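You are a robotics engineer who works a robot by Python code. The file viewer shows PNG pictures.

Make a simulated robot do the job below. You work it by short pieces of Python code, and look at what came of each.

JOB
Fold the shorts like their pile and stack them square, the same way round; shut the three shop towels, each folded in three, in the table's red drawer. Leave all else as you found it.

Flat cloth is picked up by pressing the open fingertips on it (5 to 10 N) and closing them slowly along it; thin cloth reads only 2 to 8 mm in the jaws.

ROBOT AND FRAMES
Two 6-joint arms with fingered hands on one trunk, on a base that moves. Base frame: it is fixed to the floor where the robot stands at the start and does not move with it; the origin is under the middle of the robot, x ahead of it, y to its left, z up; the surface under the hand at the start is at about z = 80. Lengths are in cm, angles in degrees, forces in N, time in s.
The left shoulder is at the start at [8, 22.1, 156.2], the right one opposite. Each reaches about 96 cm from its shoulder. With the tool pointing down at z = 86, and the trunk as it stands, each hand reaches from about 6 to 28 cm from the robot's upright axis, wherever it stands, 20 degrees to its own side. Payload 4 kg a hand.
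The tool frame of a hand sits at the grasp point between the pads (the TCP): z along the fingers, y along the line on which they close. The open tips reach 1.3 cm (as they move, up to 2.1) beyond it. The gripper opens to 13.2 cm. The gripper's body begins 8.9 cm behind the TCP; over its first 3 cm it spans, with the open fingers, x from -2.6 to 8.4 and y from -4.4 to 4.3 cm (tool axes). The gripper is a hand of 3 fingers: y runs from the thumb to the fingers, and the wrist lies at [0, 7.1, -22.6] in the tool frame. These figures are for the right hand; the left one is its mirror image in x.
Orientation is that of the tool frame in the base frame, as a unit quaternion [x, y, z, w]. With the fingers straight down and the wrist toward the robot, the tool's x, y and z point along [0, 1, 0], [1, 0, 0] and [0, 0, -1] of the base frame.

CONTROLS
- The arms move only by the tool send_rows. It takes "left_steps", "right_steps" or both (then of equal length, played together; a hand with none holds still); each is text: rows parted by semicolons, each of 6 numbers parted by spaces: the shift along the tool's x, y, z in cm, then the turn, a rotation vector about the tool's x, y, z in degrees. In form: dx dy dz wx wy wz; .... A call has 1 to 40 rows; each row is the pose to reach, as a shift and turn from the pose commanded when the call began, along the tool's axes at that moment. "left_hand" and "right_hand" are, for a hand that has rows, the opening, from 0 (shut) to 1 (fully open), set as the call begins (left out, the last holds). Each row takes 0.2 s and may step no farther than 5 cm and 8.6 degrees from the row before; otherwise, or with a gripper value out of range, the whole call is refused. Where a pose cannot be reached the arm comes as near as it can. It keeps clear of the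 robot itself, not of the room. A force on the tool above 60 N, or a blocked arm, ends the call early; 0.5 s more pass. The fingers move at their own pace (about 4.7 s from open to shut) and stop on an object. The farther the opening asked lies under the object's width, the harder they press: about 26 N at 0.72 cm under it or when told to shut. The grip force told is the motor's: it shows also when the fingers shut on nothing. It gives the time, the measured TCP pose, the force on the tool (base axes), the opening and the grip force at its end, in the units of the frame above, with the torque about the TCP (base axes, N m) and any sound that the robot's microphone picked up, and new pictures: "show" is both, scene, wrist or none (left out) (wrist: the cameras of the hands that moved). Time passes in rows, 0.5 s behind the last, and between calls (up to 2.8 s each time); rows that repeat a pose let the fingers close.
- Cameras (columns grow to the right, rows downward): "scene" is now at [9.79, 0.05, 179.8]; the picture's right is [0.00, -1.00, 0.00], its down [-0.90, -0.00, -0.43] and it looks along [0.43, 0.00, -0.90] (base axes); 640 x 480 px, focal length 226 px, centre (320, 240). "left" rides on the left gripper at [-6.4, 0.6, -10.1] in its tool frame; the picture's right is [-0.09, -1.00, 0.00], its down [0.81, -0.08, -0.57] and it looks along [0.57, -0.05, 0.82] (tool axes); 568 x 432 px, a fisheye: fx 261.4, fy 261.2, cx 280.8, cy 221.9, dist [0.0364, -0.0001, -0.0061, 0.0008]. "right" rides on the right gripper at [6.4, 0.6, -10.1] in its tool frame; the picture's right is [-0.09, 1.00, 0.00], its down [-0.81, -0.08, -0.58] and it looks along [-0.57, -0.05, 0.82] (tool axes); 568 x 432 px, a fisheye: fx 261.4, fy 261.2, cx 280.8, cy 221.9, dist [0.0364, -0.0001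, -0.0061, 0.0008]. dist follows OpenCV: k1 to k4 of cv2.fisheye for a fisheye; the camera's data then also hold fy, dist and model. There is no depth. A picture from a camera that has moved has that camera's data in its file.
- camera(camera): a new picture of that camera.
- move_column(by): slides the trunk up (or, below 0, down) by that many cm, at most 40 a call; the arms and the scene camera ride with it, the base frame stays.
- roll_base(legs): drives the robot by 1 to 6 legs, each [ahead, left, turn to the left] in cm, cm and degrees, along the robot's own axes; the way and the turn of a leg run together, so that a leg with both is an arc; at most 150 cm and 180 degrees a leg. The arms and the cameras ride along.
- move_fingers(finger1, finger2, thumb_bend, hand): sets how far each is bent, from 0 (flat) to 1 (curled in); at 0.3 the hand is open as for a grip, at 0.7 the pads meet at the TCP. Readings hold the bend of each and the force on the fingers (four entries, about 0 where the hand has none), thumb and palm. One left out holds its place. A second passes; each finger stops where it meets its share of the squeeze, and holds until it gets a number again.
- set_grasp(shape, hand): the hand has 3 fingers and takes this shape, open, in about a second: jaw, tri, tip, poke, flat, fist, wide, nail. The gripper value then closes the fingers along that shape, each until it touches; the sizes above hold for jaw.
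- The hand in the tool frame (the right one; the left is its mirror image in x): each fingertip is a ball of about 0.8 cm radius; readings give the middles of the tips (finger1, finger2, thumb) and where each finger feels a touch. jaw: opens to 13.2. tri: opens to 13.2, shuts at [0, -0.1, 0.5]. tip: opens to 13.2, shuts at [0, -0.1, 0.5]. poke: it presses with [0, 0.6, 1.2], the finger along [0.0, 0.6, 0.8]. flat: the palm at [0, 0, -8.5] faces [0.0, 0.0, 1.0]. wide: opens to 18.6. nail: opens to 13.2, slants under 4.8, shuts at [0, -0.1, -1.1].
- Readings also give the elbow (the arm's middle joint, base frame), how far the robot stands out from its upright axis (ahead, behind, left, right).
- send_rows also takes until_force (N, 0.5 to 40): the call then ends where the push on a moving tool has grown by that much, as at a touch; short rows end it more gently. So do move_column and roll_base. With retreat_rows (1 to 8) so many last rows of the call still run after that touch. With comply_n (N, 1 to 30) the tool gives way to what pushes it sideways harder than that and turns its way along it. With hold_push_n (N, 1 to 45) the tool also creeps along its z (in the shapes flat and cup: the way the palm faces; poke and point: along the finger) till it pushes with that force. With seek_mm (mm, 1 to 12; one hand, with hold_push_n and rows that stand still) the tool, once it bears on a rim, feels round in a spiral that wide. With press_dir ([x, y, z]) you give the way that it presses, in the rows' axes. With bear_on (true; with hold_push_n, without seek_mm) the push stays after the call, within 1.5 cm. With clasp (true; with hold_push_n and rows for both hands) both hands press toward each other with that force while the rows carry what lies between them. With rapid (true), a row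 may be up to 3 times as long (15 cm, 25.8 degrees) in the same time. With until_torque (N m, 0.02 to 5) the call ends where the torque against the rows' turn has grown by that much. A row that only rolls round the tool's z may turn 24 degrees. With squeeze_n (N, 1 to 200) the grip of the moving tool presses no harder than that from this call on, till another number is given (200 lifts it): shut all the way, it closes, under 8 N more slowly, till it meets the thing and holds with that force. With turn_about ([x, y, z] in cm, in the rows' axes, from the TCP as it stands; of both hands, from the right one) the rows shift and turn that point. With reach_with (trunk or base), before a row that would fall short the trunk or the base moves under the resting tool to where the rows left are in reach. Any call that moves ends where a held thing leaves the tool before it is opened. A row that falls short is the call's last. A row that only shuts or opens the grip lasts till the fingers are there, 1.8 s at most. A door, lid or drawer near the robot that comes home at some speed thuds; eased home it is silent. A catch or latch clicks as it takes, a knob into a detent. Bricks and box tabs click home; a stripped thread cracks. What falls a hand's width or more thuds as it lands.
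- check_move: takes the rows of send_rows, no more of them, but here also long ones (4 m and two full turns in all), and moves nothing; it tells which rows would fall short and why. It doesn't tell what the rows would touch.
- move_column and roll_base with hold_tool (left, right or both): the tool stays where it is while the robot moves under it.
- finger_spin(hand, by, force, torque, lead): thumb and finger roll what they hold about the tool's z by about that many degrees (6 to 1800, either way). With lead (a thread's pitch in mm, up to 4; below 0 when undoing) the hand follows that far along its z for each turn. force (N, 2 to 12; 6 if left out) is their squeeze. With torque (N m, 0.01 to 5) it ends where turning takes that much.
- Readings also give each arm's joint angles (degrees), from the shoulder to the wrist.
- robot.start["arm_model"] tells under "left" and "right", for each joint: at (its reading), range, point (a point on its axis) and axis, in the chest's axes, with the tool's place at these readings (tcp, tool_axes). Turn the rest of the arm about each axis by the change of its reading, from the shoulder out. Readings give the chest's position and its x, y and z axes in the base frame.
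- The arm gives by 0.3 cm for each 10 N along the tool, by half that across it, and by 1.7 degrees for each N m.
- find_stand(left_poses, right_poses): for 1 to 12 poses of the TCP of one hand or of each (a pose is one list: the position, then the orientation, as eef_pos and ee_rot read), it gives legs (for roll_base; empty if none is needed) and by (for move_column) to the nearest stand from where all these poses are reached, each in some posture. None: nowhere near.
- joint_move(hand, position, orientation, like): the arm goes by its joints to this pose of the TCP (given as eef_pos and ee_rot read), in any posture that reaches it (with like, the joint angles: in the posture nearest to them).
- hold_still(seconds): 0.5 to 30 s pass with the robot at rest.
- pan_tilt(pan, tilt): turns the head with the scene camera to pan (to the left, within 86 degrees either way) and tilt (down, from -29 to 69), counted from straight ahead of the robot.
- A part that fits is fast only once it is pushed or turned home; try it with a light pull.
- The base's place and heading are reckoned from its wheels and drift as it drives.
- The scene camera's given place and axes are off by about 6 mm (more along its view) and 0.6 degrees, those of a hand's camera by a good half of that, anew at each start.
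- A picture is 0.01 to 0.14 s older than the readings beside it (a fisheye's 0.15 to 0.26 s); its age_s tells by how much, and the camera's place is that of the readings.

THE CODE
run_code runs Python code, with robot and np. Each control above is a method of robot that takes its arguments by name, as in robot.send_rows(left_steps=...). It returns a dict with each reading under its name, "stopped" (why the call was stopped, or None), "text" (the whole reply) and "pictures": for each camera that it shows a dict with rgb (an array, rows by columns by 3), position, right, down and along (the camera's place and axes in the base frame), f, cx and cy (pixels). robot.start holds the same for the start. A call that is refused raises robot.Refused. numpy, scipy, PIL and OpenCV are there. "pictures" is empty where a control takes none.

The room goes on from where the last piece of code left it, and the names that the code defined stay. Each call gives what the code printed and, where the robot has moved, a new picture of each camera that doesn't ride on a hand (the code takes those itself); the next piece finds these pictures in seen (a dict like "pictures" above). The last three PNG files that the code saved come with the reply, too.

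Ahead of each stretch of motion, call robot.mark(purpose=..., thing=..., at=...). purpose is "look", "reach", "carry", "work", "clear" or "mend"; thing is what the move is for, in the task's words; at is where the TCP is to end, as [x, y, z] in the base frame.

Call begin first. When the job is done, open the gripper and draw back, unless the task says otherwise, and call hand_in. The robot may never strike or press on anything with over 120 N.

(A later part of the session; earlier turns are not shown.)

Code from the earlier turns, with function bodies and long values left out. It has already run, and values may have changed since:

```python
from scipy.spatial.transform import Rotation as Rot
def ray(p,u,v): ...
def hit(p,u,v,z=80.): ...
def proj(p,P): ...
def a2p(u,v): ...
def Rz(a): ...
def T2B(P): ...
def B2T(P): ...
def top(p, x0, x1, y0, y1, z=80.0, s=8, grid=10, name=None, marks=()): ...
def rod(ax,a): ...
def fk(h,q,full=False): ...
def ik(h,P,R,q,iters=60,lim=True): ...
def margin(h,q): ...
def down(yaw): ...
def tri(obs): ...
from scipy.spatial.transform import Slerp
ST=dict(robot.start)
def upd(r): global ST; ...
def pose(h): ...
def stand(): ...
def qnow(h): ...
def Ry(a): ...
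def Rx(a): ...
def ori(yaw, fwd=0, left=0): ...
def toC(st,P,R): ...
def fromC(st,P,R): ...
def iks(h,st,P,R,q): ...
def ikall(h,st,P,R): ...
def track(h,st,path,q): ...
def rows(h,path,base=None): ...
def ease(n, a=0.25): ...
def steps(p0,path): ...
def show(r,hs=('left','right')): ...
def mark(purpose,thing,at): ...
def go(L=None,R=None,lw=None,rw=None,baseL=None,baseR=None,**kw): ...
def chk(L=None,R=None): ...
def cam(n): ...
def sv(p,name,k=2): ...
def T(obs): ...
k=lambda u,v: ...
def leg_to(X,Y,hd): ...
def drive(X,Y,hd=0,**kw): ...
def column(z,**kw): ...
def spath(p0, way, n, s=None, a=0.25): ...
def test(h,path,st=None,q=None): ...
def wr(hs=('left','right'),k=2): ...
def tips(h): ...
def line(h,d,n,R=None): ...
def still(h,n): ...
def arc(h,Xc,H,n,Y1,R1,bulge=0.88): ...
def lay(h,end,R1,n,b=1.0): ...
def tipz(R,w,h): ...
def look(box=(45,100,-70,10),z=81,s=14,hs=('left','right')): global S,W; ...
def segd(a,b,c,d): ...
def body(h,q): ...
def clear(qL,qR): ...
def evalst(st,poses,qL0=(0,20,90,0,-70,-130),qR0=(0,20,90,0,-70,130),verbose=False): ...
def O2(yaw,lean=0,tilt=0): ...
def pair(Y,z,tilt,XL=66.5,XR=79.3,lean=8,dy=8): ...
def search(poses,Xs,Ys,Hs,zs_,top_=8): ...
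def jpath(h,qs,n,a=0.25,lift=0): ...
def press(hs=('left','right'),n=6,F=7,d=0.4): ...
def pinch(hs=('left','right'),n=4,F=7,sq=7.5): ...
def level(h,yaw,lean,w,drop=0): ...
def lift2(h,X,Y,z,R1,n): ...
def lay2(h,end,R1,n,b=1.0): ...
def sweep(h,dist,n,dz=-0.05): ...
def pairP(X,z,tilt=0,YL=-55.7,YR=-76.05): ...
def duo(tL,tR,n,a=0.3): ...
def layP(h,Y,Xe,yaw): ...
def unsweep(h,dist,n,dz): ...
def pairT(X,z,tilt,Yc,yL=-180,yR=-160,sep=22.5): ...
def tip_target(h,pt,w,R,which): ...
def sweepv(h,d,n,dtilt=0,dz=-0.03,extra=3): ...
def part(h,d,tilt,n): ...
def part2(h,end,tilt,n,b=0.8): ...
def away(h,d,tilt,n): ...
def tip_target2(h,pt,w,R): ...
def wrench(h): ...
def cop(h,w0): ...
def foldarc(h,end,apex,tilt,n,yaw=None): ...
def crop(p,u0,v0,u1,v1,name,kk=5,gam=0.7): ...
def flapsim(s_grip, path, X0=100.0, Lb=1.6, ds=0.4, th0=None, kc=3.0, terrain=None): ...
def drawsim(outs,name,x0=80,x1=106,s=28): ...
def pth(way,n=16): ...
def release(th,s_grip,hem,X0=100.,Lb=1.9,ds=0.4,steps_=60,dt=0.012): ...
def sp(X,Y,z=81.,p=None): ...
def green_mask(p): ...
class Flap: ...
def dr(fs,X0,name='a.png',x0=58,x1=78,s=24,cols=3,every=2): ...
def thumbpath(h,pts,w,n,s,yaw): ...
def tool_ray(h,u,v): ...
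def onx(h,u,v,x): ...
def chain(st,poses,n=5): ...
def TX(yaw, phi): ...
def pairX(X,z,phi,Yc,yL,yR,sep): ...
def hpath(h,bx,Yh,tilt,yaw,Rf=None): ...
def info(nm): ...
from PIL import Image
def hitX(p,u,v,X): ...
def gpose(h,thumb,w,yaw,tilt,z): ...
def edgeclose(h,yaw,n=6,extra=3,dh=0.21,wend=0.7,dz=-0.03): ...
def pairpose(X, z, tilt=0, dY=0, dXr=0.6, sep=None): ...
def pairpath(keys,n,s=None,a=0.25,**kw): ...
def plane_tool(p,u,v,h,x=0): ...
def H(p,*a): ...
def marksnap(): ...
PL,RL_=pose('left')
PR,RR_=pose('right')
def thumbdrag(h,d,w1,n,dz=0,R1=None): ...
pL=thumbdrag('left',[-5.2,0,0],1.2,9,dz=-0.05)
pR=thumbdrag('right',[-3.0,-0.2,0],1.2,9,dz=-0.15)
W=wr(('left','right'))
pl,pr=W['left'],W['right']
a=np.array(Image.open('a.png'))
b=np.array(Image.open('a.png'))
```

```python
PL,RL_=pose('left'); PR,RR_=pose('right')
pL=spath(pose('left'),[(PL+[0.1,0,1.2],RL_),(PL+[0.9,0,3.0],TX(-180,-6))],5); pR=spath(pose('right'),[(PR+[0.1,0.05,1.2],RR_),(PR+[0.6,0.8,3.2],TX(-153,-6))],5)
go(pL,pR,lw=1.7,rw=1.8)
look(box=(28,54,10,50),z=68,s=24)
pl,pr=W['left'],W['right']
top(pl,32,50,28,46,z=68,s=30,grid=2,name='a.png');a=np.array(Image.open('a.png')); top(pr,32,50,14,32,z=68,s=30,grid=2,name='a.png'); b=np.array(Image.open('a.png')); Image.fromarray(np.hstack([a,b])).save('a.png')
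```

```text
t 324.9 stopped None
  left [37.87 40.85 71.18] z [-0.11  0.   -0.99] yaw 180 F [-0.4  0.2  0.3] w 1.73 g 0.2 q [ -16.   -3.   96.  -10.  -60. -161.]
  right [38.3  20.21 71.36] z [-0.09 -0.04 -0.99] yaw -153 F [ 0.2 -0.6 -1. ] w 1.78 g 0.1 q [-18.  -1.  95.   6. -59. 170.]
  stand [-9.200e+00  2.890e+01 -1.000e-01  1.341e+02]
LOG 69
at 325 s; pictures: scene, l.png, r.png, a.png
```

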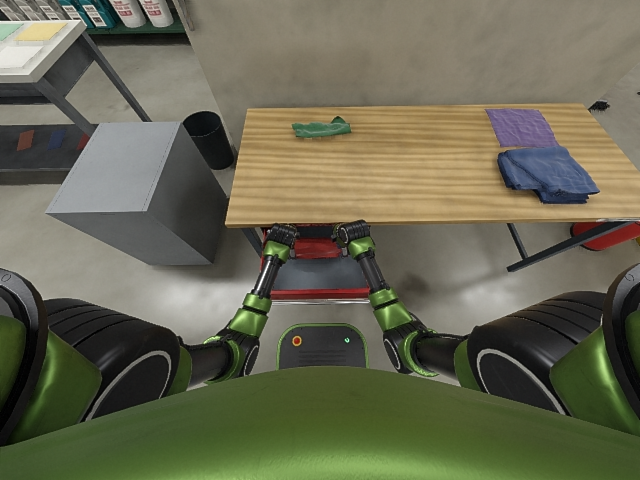

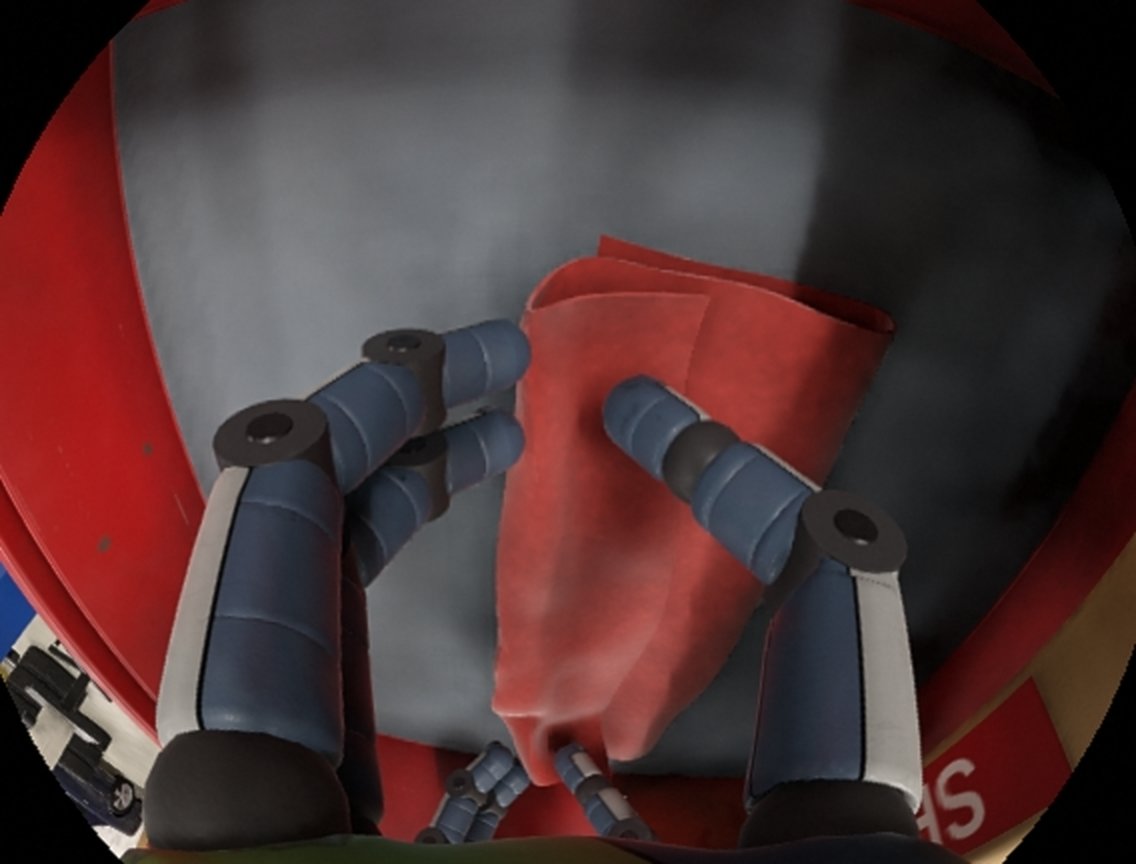

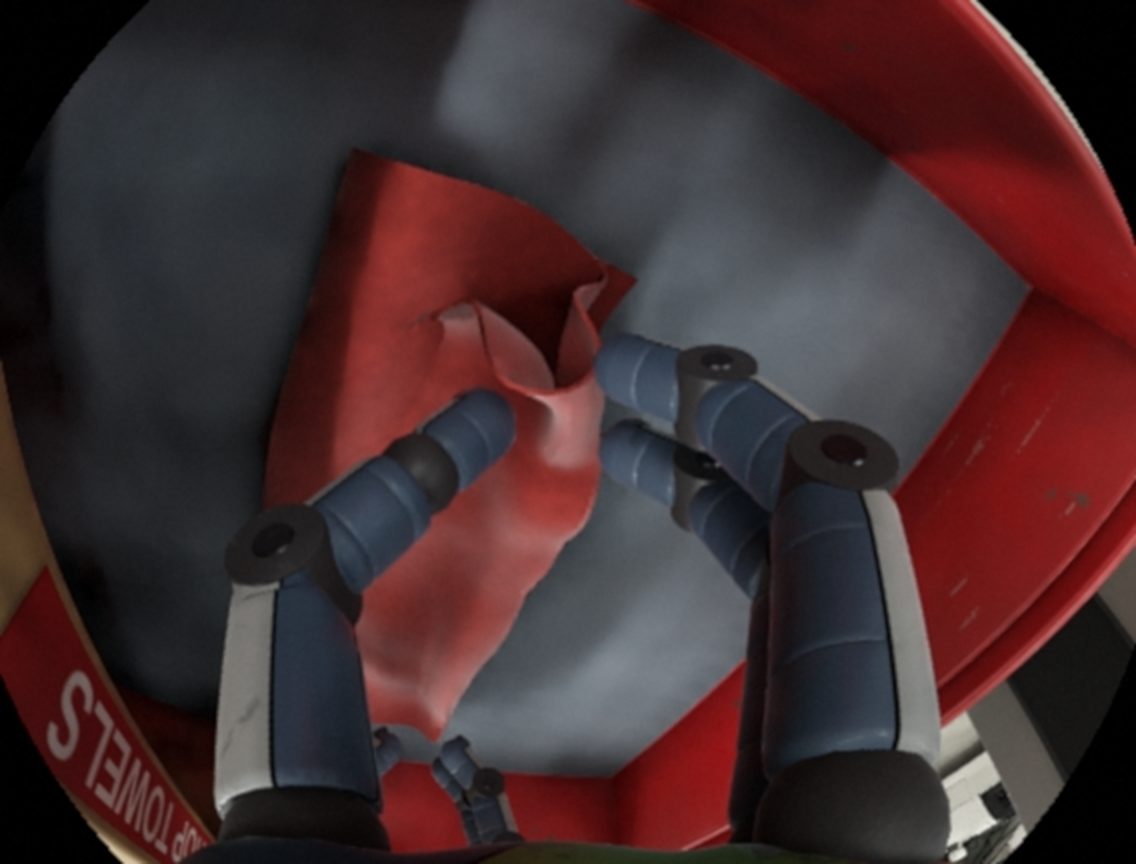

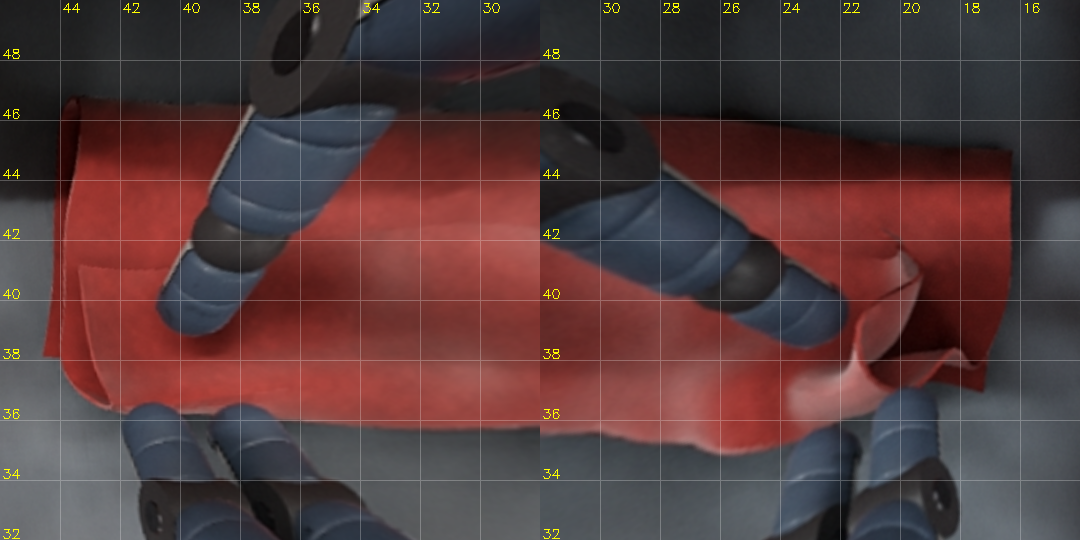

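```python
def fpose(h,pt,w,R,which='fingers'):
    t=tipz(R,w,h); off=t[2] if which=='thumb' else (t[0]+t[1])/2
    return (np.array(pt,float)-off,R)
RLs=TX(-180,14); RRs=TX(-154,14)
wl=wr_=1.75
kL=[fpose('left',p,wl,RLs) for p in ([37.4,39.4,70.3],[37.5,39.4,69.0],[39.4,39.4,68.65],[41.6,39.4,68.4])]
kR=[fpose('right',p,wl,RRs) for p in ([37.2,22.6,71.0],[37.3,22.6,69.1],[39.0,22.4,68.7],[40.7,22.2,68.45])]
s=[0,0.3,0.55,0.78,1]
pL=spath(pose('left'),kL,15,s=s,a=0.15); pR=spath(pose('right'),kR,15,s=s,a=0.15)
qa=test('left',pL); qb=test('right',pR); print(clear(qa,qb),pL[-1][0],pR[-1][0])
mark('work','red shop towel',pL[-1][0])
go(pL,pR)
look(box=(28,54,10,50),z=68,s=24)
def both(x0=32,x1=50,z=68,yl=28,yr=14):
    top(W['left'],x0,x1,yl,yl+18,z=z,s=30,grid=2,name='a.png');a=np.array(Image.open('a.png')); top(W['right'],x0,x1,yr,yr+18,z=z,s=30,grid=2,name='a.png'); b=np.array(Image.open('a.png')); Image.fromarray(np.hstack([a,b])).save('a.png')
both(34,52)
```

```text
left err 0.01 margin 11 |j5|min 36 dq 6 end [ -20.   -5.   90.  -28.  -36. -145.] steps [0.8 5.3]
right err 0.01 margin 0 |j5|min 32 dq 7 end [-18.  -5.  90.  12. -32. 165.] steps [1.  5.2]
8.64344263642447 [43.10428439 39.4        69.29036704] [42.05204186 22.85943487 69.34036704]
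t 328.2 stopped None
  left [43.04 39.43 69.27] z [ 0.24  0.   -0.97] yaw 180 F [-0.5 -0.5 -0.3] w 1.73 g 0.1 q [ -20.   -5.   90.  -28.  -36. -145.]
  right [42.07 22.94 69.33] z [ 0.21  0.11 -0.97] yaw -154 F [ 0.3 -0.3  0.7] w 1.78 g 0.1 q [-18.  -5.  90.  13. -32. 164.]
  stand [-9.300e+00  2.880e+01 -1.000e-01  1.341e+02]
LOG 70
at 328 s; pictures: scene, l.png, r.png, a.png
```

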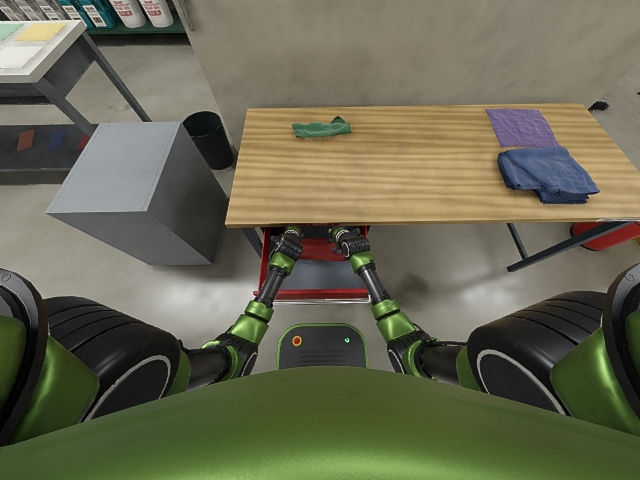

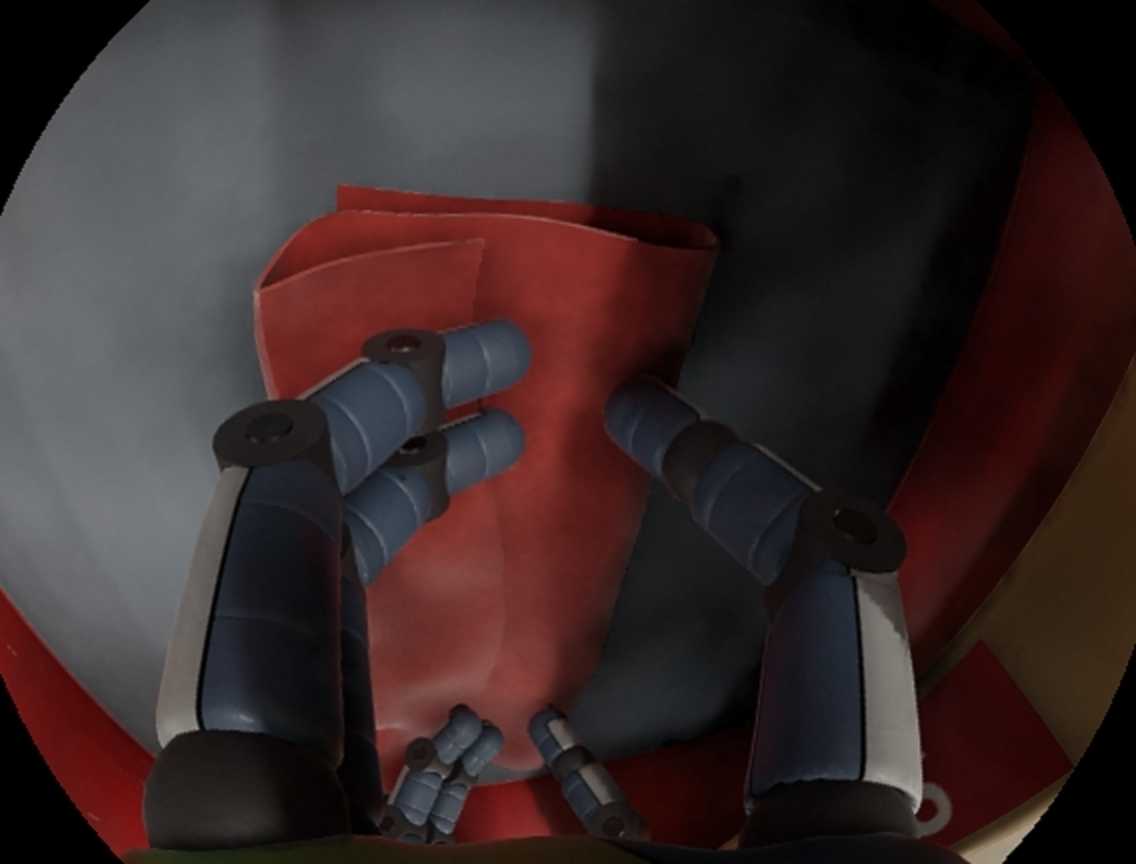

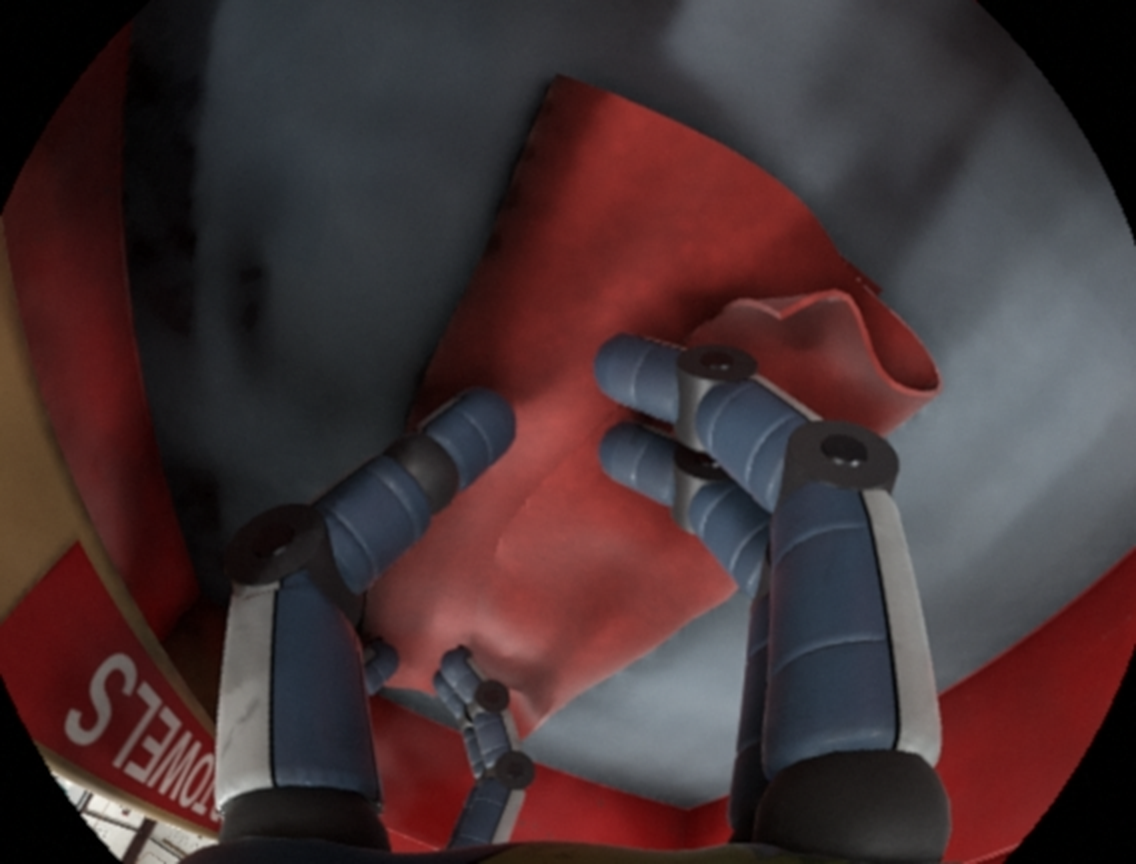

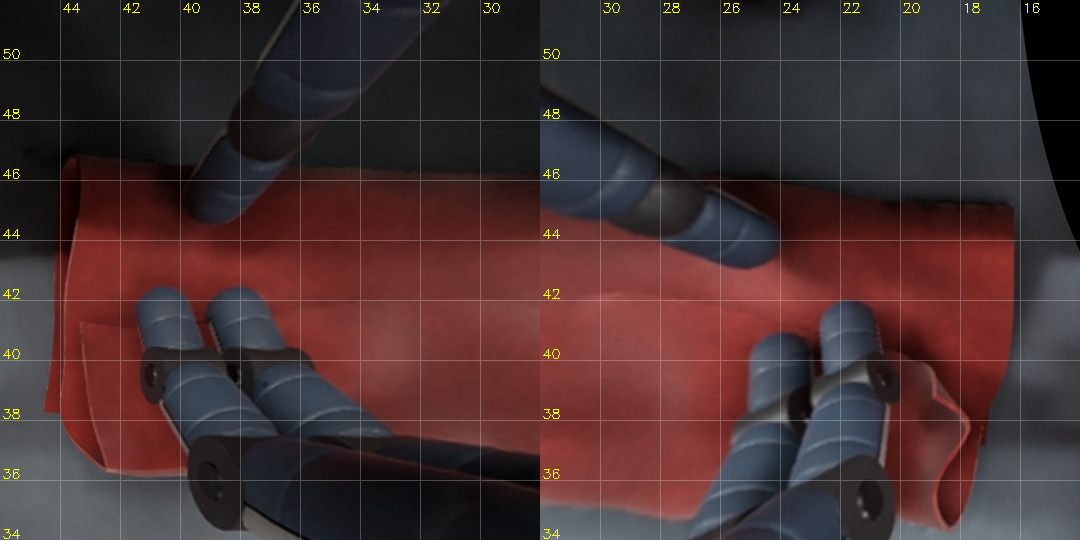

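```python
wq=5.2
RLq=TX(-180,-1.6); RRq=TX(-156,-1.6)
tL=fpose('left',[44.6,39.6,68.5],wq,RLq,'thumb'); tR=fpose('right',[44.0,24.3,68.5],wq,RRq,'thumb')
print(tL[0],tR[0],(tL[0]+tipz(RLq,wq,'left')).round(1),(tR[0]+tipz(RRq,wq,'right')).round(1))
PL,RL_=pose('left'); PR,RR_=pose('right')
pL=spath(pose('left'),[(PL+[-0.4,0,1.3],TX(-180,11)),(tL[0]+[0,0,1.7],TX(-180,0)),tL],11,s=[0,0.25,0.7,1])
pR=spath(pose('right'),[(PR+[-0.3,0,1.3],TX(-154,11)),(tR[0]+[0,0,1.7],TX(-156,0)),tR],11,s=[0,0.25,0.7,1])
qa=test('left',pL); qb=test('right',pR); print(clear(qa,qb))
mark('mend','red shop towel',tL[0]+[-3.8,0,-0.4])
r=go(pL,pR,lw=wq,rw=wq)
w0={h:wrench(h) for h in ('left','right')}
if r['stopped'] is None and max(np.abs(w0[h][0]).max() for h in w0)<3:
    press(n=4,F=5,d=0.35)
    for h in ('left','right'): cop(h,w0[h]); print(tips(h).round(2))
W=wr(('left','right')); both(33,51)
```

```text
[41.16307219 39.6        69.0161659 ] [40.86021021 22.90207552 69.0161659 ] [[37.8 40.8 68.6]
 [37.8 38.4 68.6]
 [44.6 39.6 68.5]] [[38.2 20.4 68.6]
 [37.3 22.6 68.6]
 [44.  24.3 68.5]]
left err 0.02 margin 14 |j5|min 36 dq 3 end [ -17.    0.   88.  -14.  -52. -158.] steps [0.7 3. ]
right err 1.25 margin 0 |j5|min 32 dq 4 end [-20.   2.  86.   3. -50. 172.] steps [0.7 3. ]
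5.673914643590262
t 330.1 stopped None
  left [40.72 39.57 70.3 ] z [ 0.01  0.   -1.  ] yaw 180 F [-10.1  -2.7  -6.3] w 5.47 g 0.1 q [ -18.   -2.   92.  -15.  -52. -157.]
  right [41.05 22.7  70.76] z [ 0.06  0.03 -1.  ] yaw -155 F [ 0.6 -0.3 -0.4] w 5.14 g 0.0 q [-20.  -2.  92.   6. -47. 172.]
  stand [-9.400e+00  2.880e+01 -1.000e-01  1.341e+02]
at 330 s; pictures: scene, l.png, r.png, a.png
```

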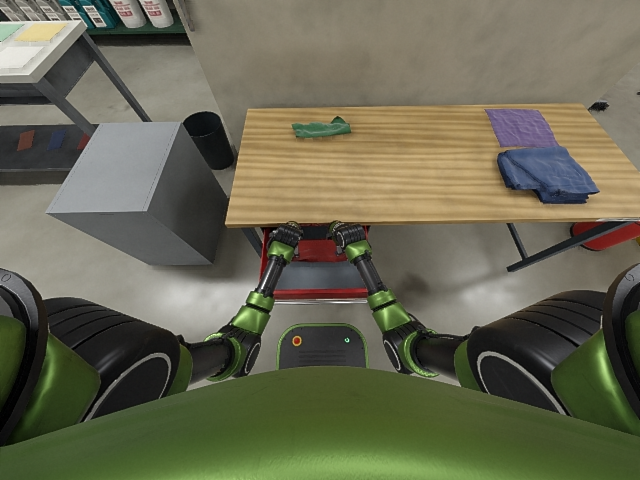

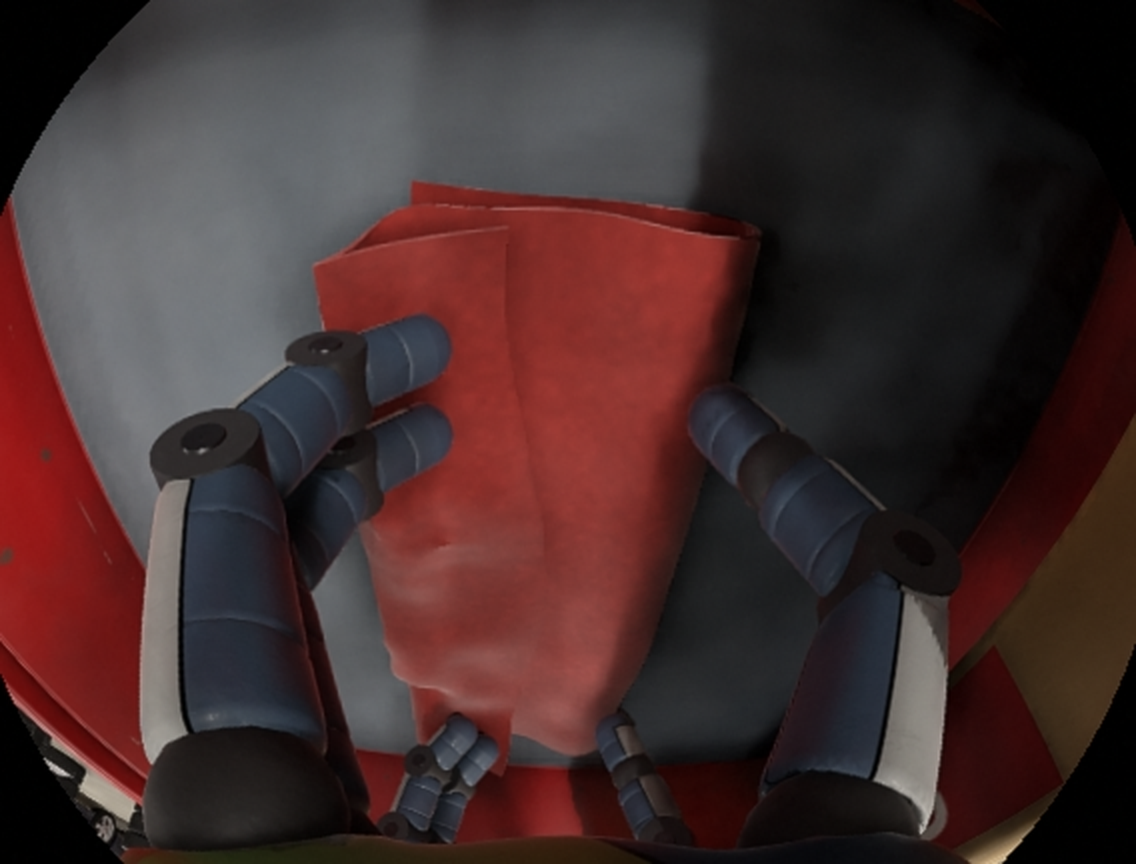

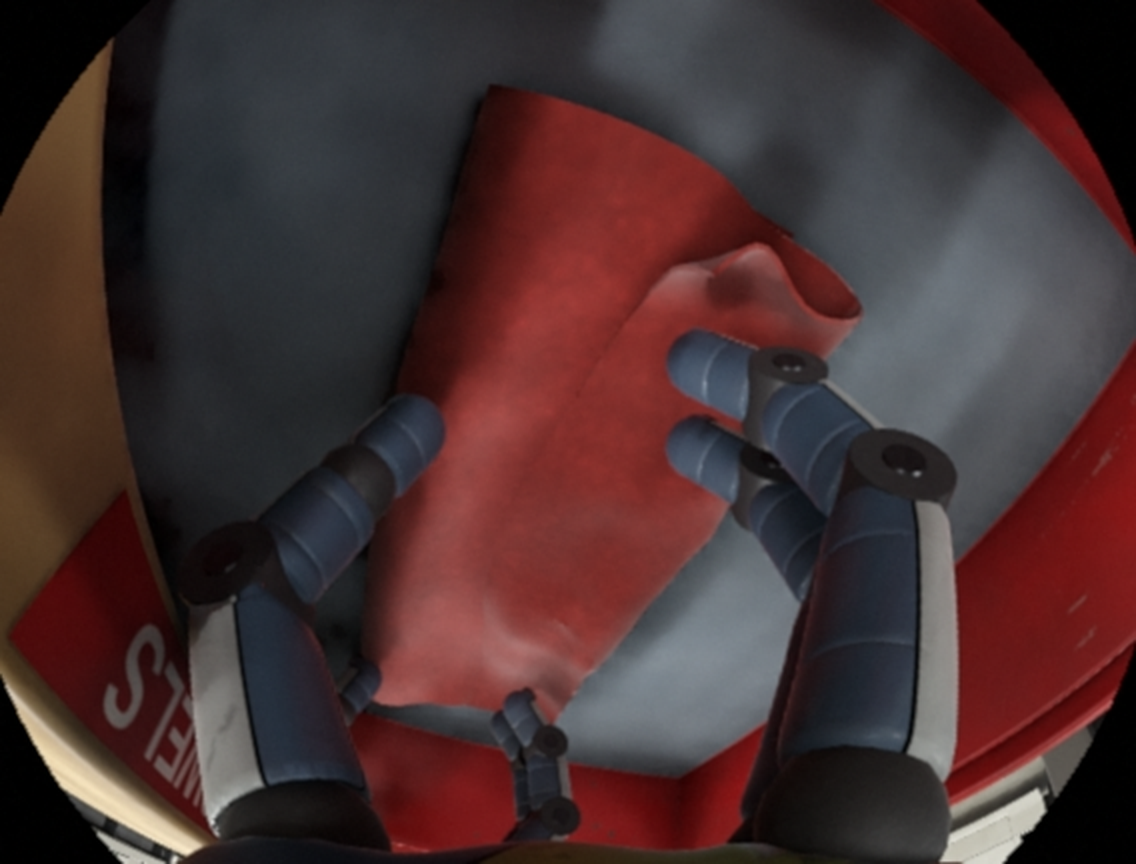

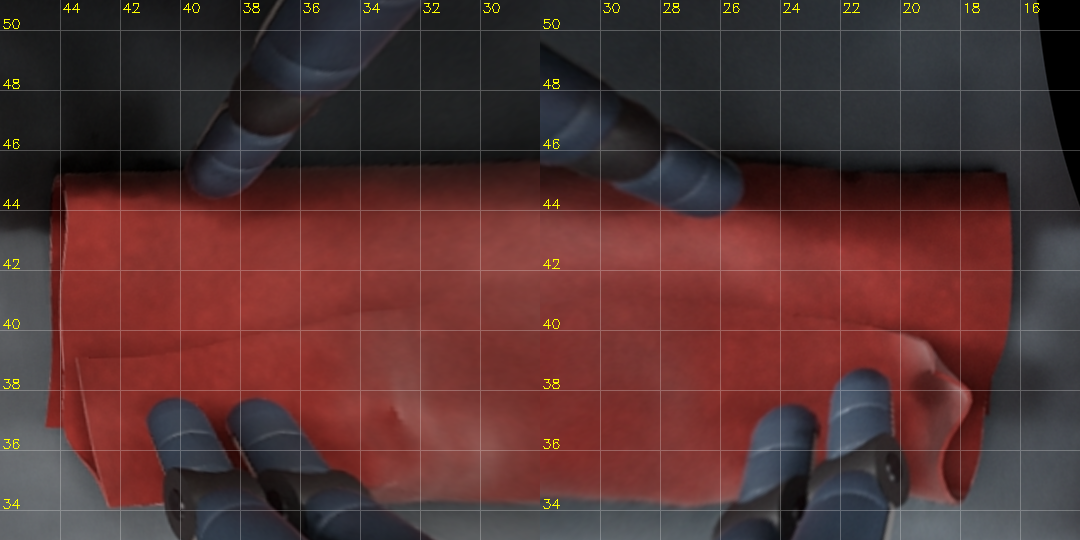

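```python
print(r['text'])
```

```text
t: 330.1
left_eef_pos: [51.92, 22.99, 70.3]
left_ee_rot: [-0.571, 0.821, -0.004, 0.004]
left_ft_force: [-10.4, 1.0, -6.3]
left_moment: [0.08, -0.43, -0.11]
left_gripper_width: 5.47
left_grasp_force: 0.1
left_shape: jaw
left_bend: [0.54, 0.54, 0.53]
left_finger forces: [0.0, 0.0, 0.0, 0.1, 11.5, 0.1]
left_fingertips: [[-1.15, 3.34, 0.46], [1.21, 3.4, 0.55], [-0.06, -3.8, 0.4]]
left_touch: [-, -, [0.02, -5.64, -6.59]]
left_joint angles: [-17.9, -2.2, 0.0, 92.4, -14.8, -52.0, -157.0]
left_elbow: [18.2, 46.8, 96.5]
right_eef_pos: [46.38, 7.05, 70.76]
right_ee_rot: [0.736, -0.676, 0.02, -0.024]
right_ft_force: [0.5, -0.5, -0.4]
right_moment: [0.07, 0.09, 0.0]
right_gripper_width: 5.14
right_grasp_force: 0.0
right_shape: jaw
right_bend: [0.54, 0.54, 0.54]
right_finger forces: [0.0, 0.0, 0.1, 0.1, 0.1, 0.0]
right_fingertips: [[1.24, 3.43, 0.55], [-1.23, 3.51, 0.51], [0.03, -3.51, 0.42]]
right_joint angles: [-19.5, -1.5, 0.0, 91.9, 5.7, -47.0, 172.0]
right_elbow: [3.7, 6.8, 96.5]
right hand out of reach, approached as far as the arm can: row 7 (row 7: joint 6 at its end (1 is at the shoulder); short by 0.3 cm and 3.0 degrees)
left joints allow a turn about the tool's z of: [10.0, -110.0]
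right joints allow a turn about the tool's z of: [0.0, -130.0]
trunk travel left (down, up): [-59.3, 24.7]
robot x, y, heading: [1.18, 30.43, -20.3]
stands out: [57.0, 29.0, 31.0, 31.0]
chest position: [1.21, 30.29, 134.08]
chest axes: [[0.9371, -0.349, -0.0009], [0.349, 0.9371, 0.0001], [0.0008, -0.0004, 1.0]]
head pan, tilt: [0.1, 64.0]
stops so far: 1
at 330 s; pictures: none, as the robot has not moved
```

```python
def safe(pL=None,pR=None,minclear=3):
    a={}
    if pL is not None: a['left_steps']=rows('left',pL); qL,eL=track('left',stand(),pL,qnow('left'))
    if pR is not None: a['right_steps']=rows('right',pR); qR,eR=track('right',stand(),pR,qnow('right'))
    txt=robot.check_move(**a)['text'].split('\n')[0]
    n=len(pL if pL is not None else pR)
    if pL is None: qL=np.array([qnow('left')]*n); eL=np.zeros(n)
    if pR is None: qR=np.array([qnow('right')]*n); eR=np.zeros(n)
    c=min(clear(x,y) for x,y in zip(qL,qR))
    mg=(min(margin('left',x) for x in qL),min(margin('right',x) for x in qR))
    ok='every row' in txt and eL.max()<0.15 and eR.max()<0.15 and c>minclear
    print('OK' if ok else 'NOT OK',txt[:160],'| err %.2f %.2f margin %.1f %.1f clear %.1f'%(eL.max(),eR.max(),*mg,c))
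    return ok
pl,pr=W['left'],W['right']
print('hem L',H(pl,(508,228,67.6),(507,290,67.5),(517,380,67.5),(530,460,67.5)),'belly',H(pl,(314,266,68.5),(366,530,68.3)))
print('hem R',H(pr,(668,275,68),(630,318,67.6),(580,395,67.5),(530,465,67.5)),'belly',H(pr,(860,315,68.5),(715,535,68.3),(660,595,68.3)))
print('bottom',H(pl,(413,181,67.1),(760,235,67.4)),H(pr,(793,237,67.1),(490,86,67.4)))
```

```text
hem L [(39.1, 43.3, 67.6), (39.1, 41.7, 67.5), (39.5, 39.1, 67.5), (40.0, 36.3, 67.5)] belly [(34.4, 42.5, 68.5), (34.6, 33.5, 68.3)]
hem R [(39.6, 19.4, 68.0), (40.0, 20.9, 67.6), (40.3, 23.7, 67.5), (40.9, 26.8, 67.5)] belly [(34.6, 18.0, 68.5), (34.2, 26.6, 68.3), (34.5, 30.3, 68.3)]
bottom [(36.6, 44.4, 67.1), (45.4, 43.9, 67.4)] [(36.8, 17.2, 67.1), (45.3, 16.5, 67.4)]
at 330 s; pictures: none, as the robot has not moved
```

```python
RLq=TX(-180,-0.8); RRq=TX(-149,-0.6)
tL=fpose('left',[39.15,38.8,68.55],2.5,RLq,'thumb'); tR=fpose('right',[39.7,22.2,68.55],2.7,RRq,'thumb')
pL=spath(pose('left'),[(tL[0]+[0.5,0,1.6],RLq),tL],9,s=[0,0.6,1]); pR=spath(pose('right'),[(tR[0]+[0.4,0,1.8],RRq),tR],9,s=[0,0.6,1])
if safe(pL,pR):
    mark('mend','red shop towel',tL[0])
    go(pL,pR,lw=2.5,rw=2.7)
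    w0={h:wrench(h) for h in ('left','right')}
    press(n=5,F=7,d=0.45)
    for h in ('left','right'): cop(h,w0[h]); print(tips(h).round(2))
    W=wr(('left','right')); both(30,48,z=67.6)
```

```text
OK every row is in reach | err 0.01 0.02 margin 15.2 0.5 clear 7.0
t 332.4 stopped None
  left [37.56 38.79 69.43] z [-0.02 -0.   -1.  ] yaw 180 F [-0.7 -0.2  0.5] w 2.46 g 0.1 q [ -20.   -6.   95.  -16.  -53. -154.]
  right [37.84 21.11 69.  ] z [-0.01 -0.01 -1.  ] yaw -149 F [ 0.4 -0.4  0.2] w 2.62 g 0.2 q [-18.  -4.  93.  10. -50. 164.]
  stand [-9.300e+00  2.880e+01 -1.000e-01  1.341e+02]
t 334.1 stopped None
  left [37.58 38.75 68.48] z [-0.01 -0.   -1.  ] yaw 180 F [-1.5  0.2  8.5] w 2.4 g 0.0 q [ -20.   -5.   93.  -16.  -51. -153.]
  right [37.91 21.18 68.49] z [-0.01 -0.01 -1.  ] yaw -149 F [-0.4 -1.   8.1] w 2.69 g 0.1 q [-18.  -4.  91.  10. -49. 163.]
  stand [-9.500e+00  2.880e+01 -1.000e-01  1.341e+02]
left F [-0.8  0.4  8. ] cop toward fingers (cm): 1.07
[[35.57 39.99 67.97]
 [35.62 37.57 68.05]
 [39.62 38.79 68.1 ]]
right F [-0.7 -0.6  7.9] cop toward fingers (cm): 0.84
[[36.68 19.11 68.03]
 [35.42 21.08 68.03]
 [39.81 22.31 68.05]]
at 334 s; pictures: scene, l.png, r.png, a.png
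```

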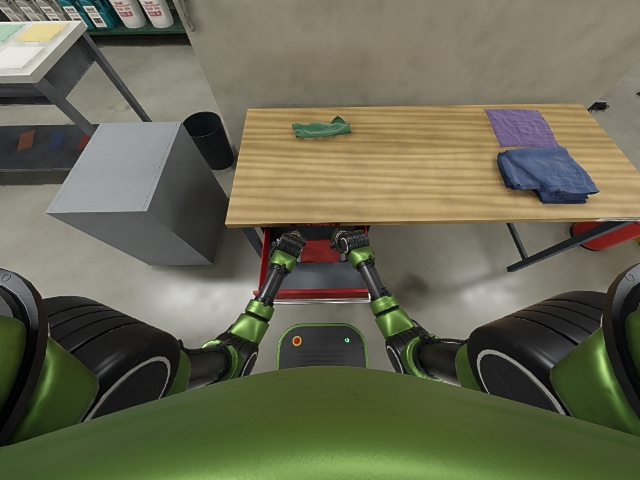

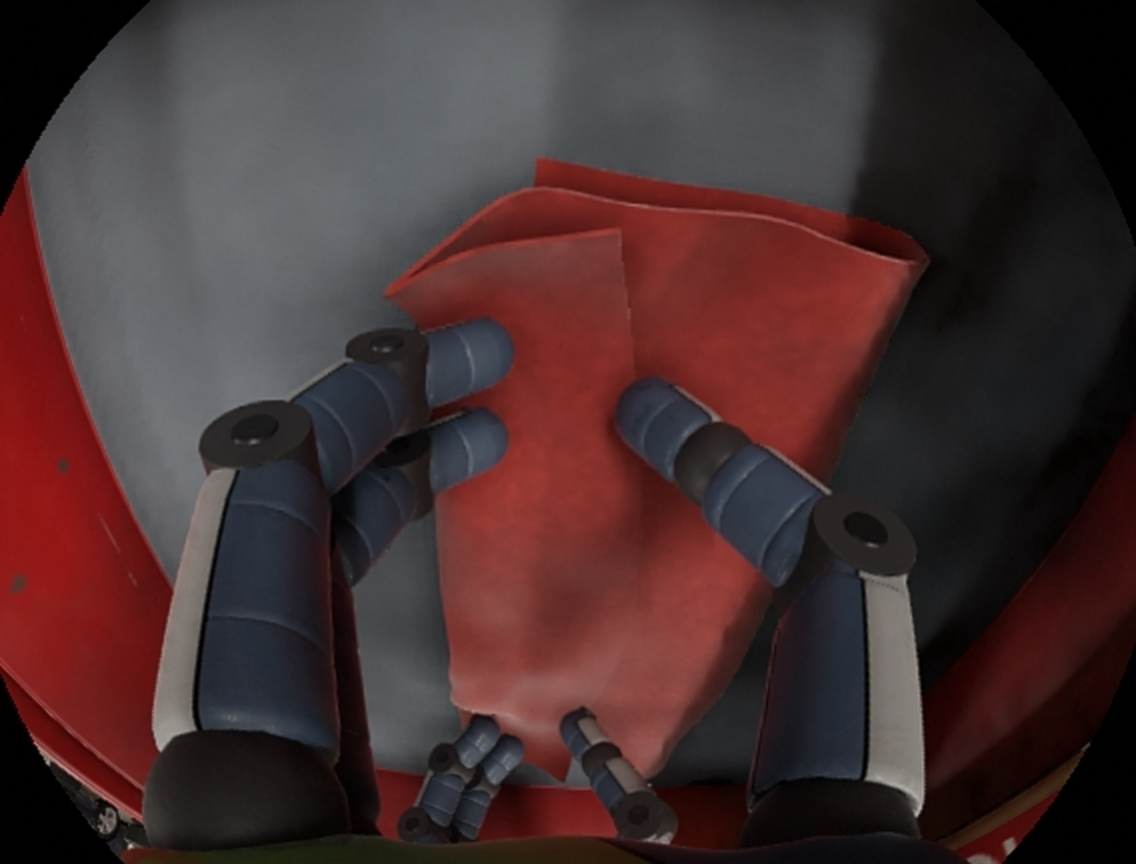

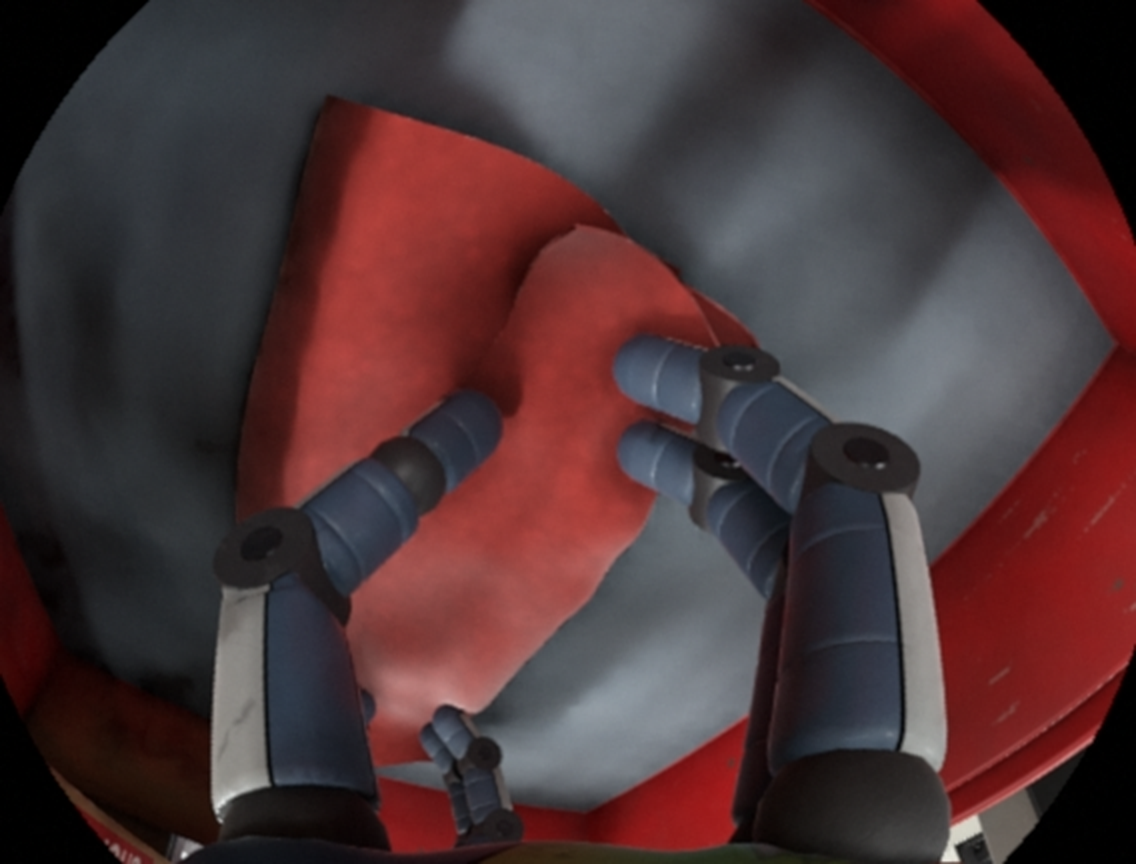

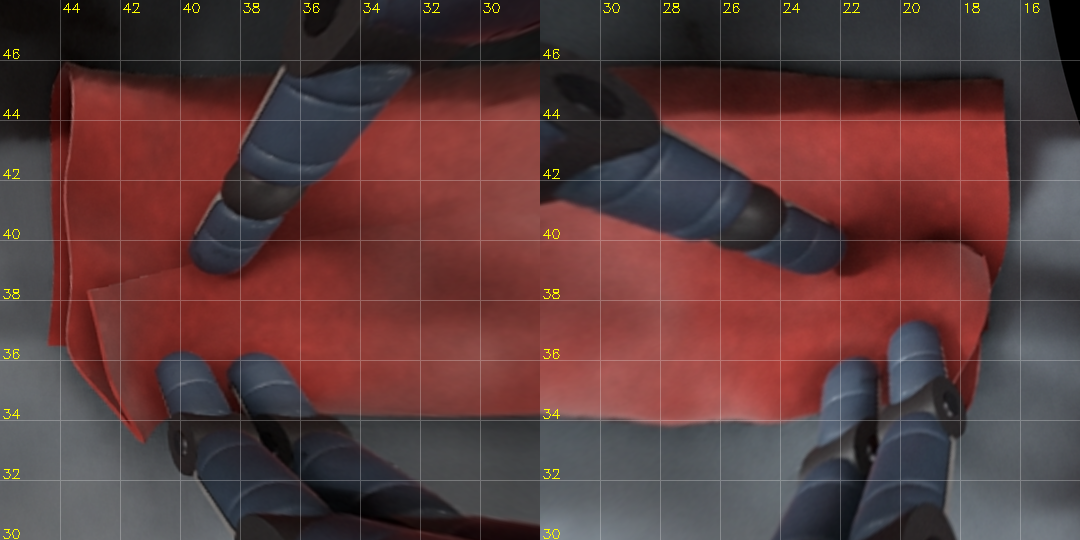

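```python
PL,RL_=pose('left'); RLq=TX(-180,-1.3)
tL=fpose('left',[39.0,37.3,68.45],2.45,RLq,'thumb')
pL=spath((PL,RL_),[(PL+[-0.1,-0.1,1.4],RL_),(tL[0]+[0,0,1.0],RLq),tL],7,s=[0,0.35,0.7,1])
if safe(pL,None):
    go(L=[(P+[0,0,0.2],R) for P,R in pL])
    press(hs=('left',),n=4,F=7,d=0.45)
    for h in ('left','right'): cop(h,w0[h]); print(tips(h).round(2))
    W=wr(('left','right')); both(30,48,z=67.6)
```

```text
OK every row is in reach | err 0.01 0.00 margin 18.0 8.6 clear 6.1
t 336.1 stopped None
  left [36.83 37.35 68.88] z [-0.03 -0.   -1.  ] yaw -180 F [-0.4 -0.4  0.8] w 2.58 g 0.0 q [ -23.   -5.   94.  -18.  -53. -151.]
  stand [-9.400e+00  2.880e+01 -1.000e-01  1.341e+02]
t 337.3 stopped None
  left [37.02 37.33 68.57] z [-0.02 -0.   -1.  ] yaw -180 F [-0.5  1.5  9.8] w 2.37 g 0.1 q [ -23.   -5.   93.  -18.  -52. -150.]
  stand [-9.500e+00  2.890e+01 -1.000e-01  1.341e+02]
left F [0.2 1.8 9.3] cop toward fingers (cm): -1.64
[[35.   38.57 68.07]
 [35.05 36.15 68.14]
 [38.99 37.34 68.08]]
right F [-0.1 -0.3  5.9] cop toward fingers (cm): 1.00
[[37.   19.18 68.07]
 [35.73 21.24 67.97]
 [39.46 22.12 68.14]]
at 337 s; pictures: scene, l.png, r.png, a.png
```

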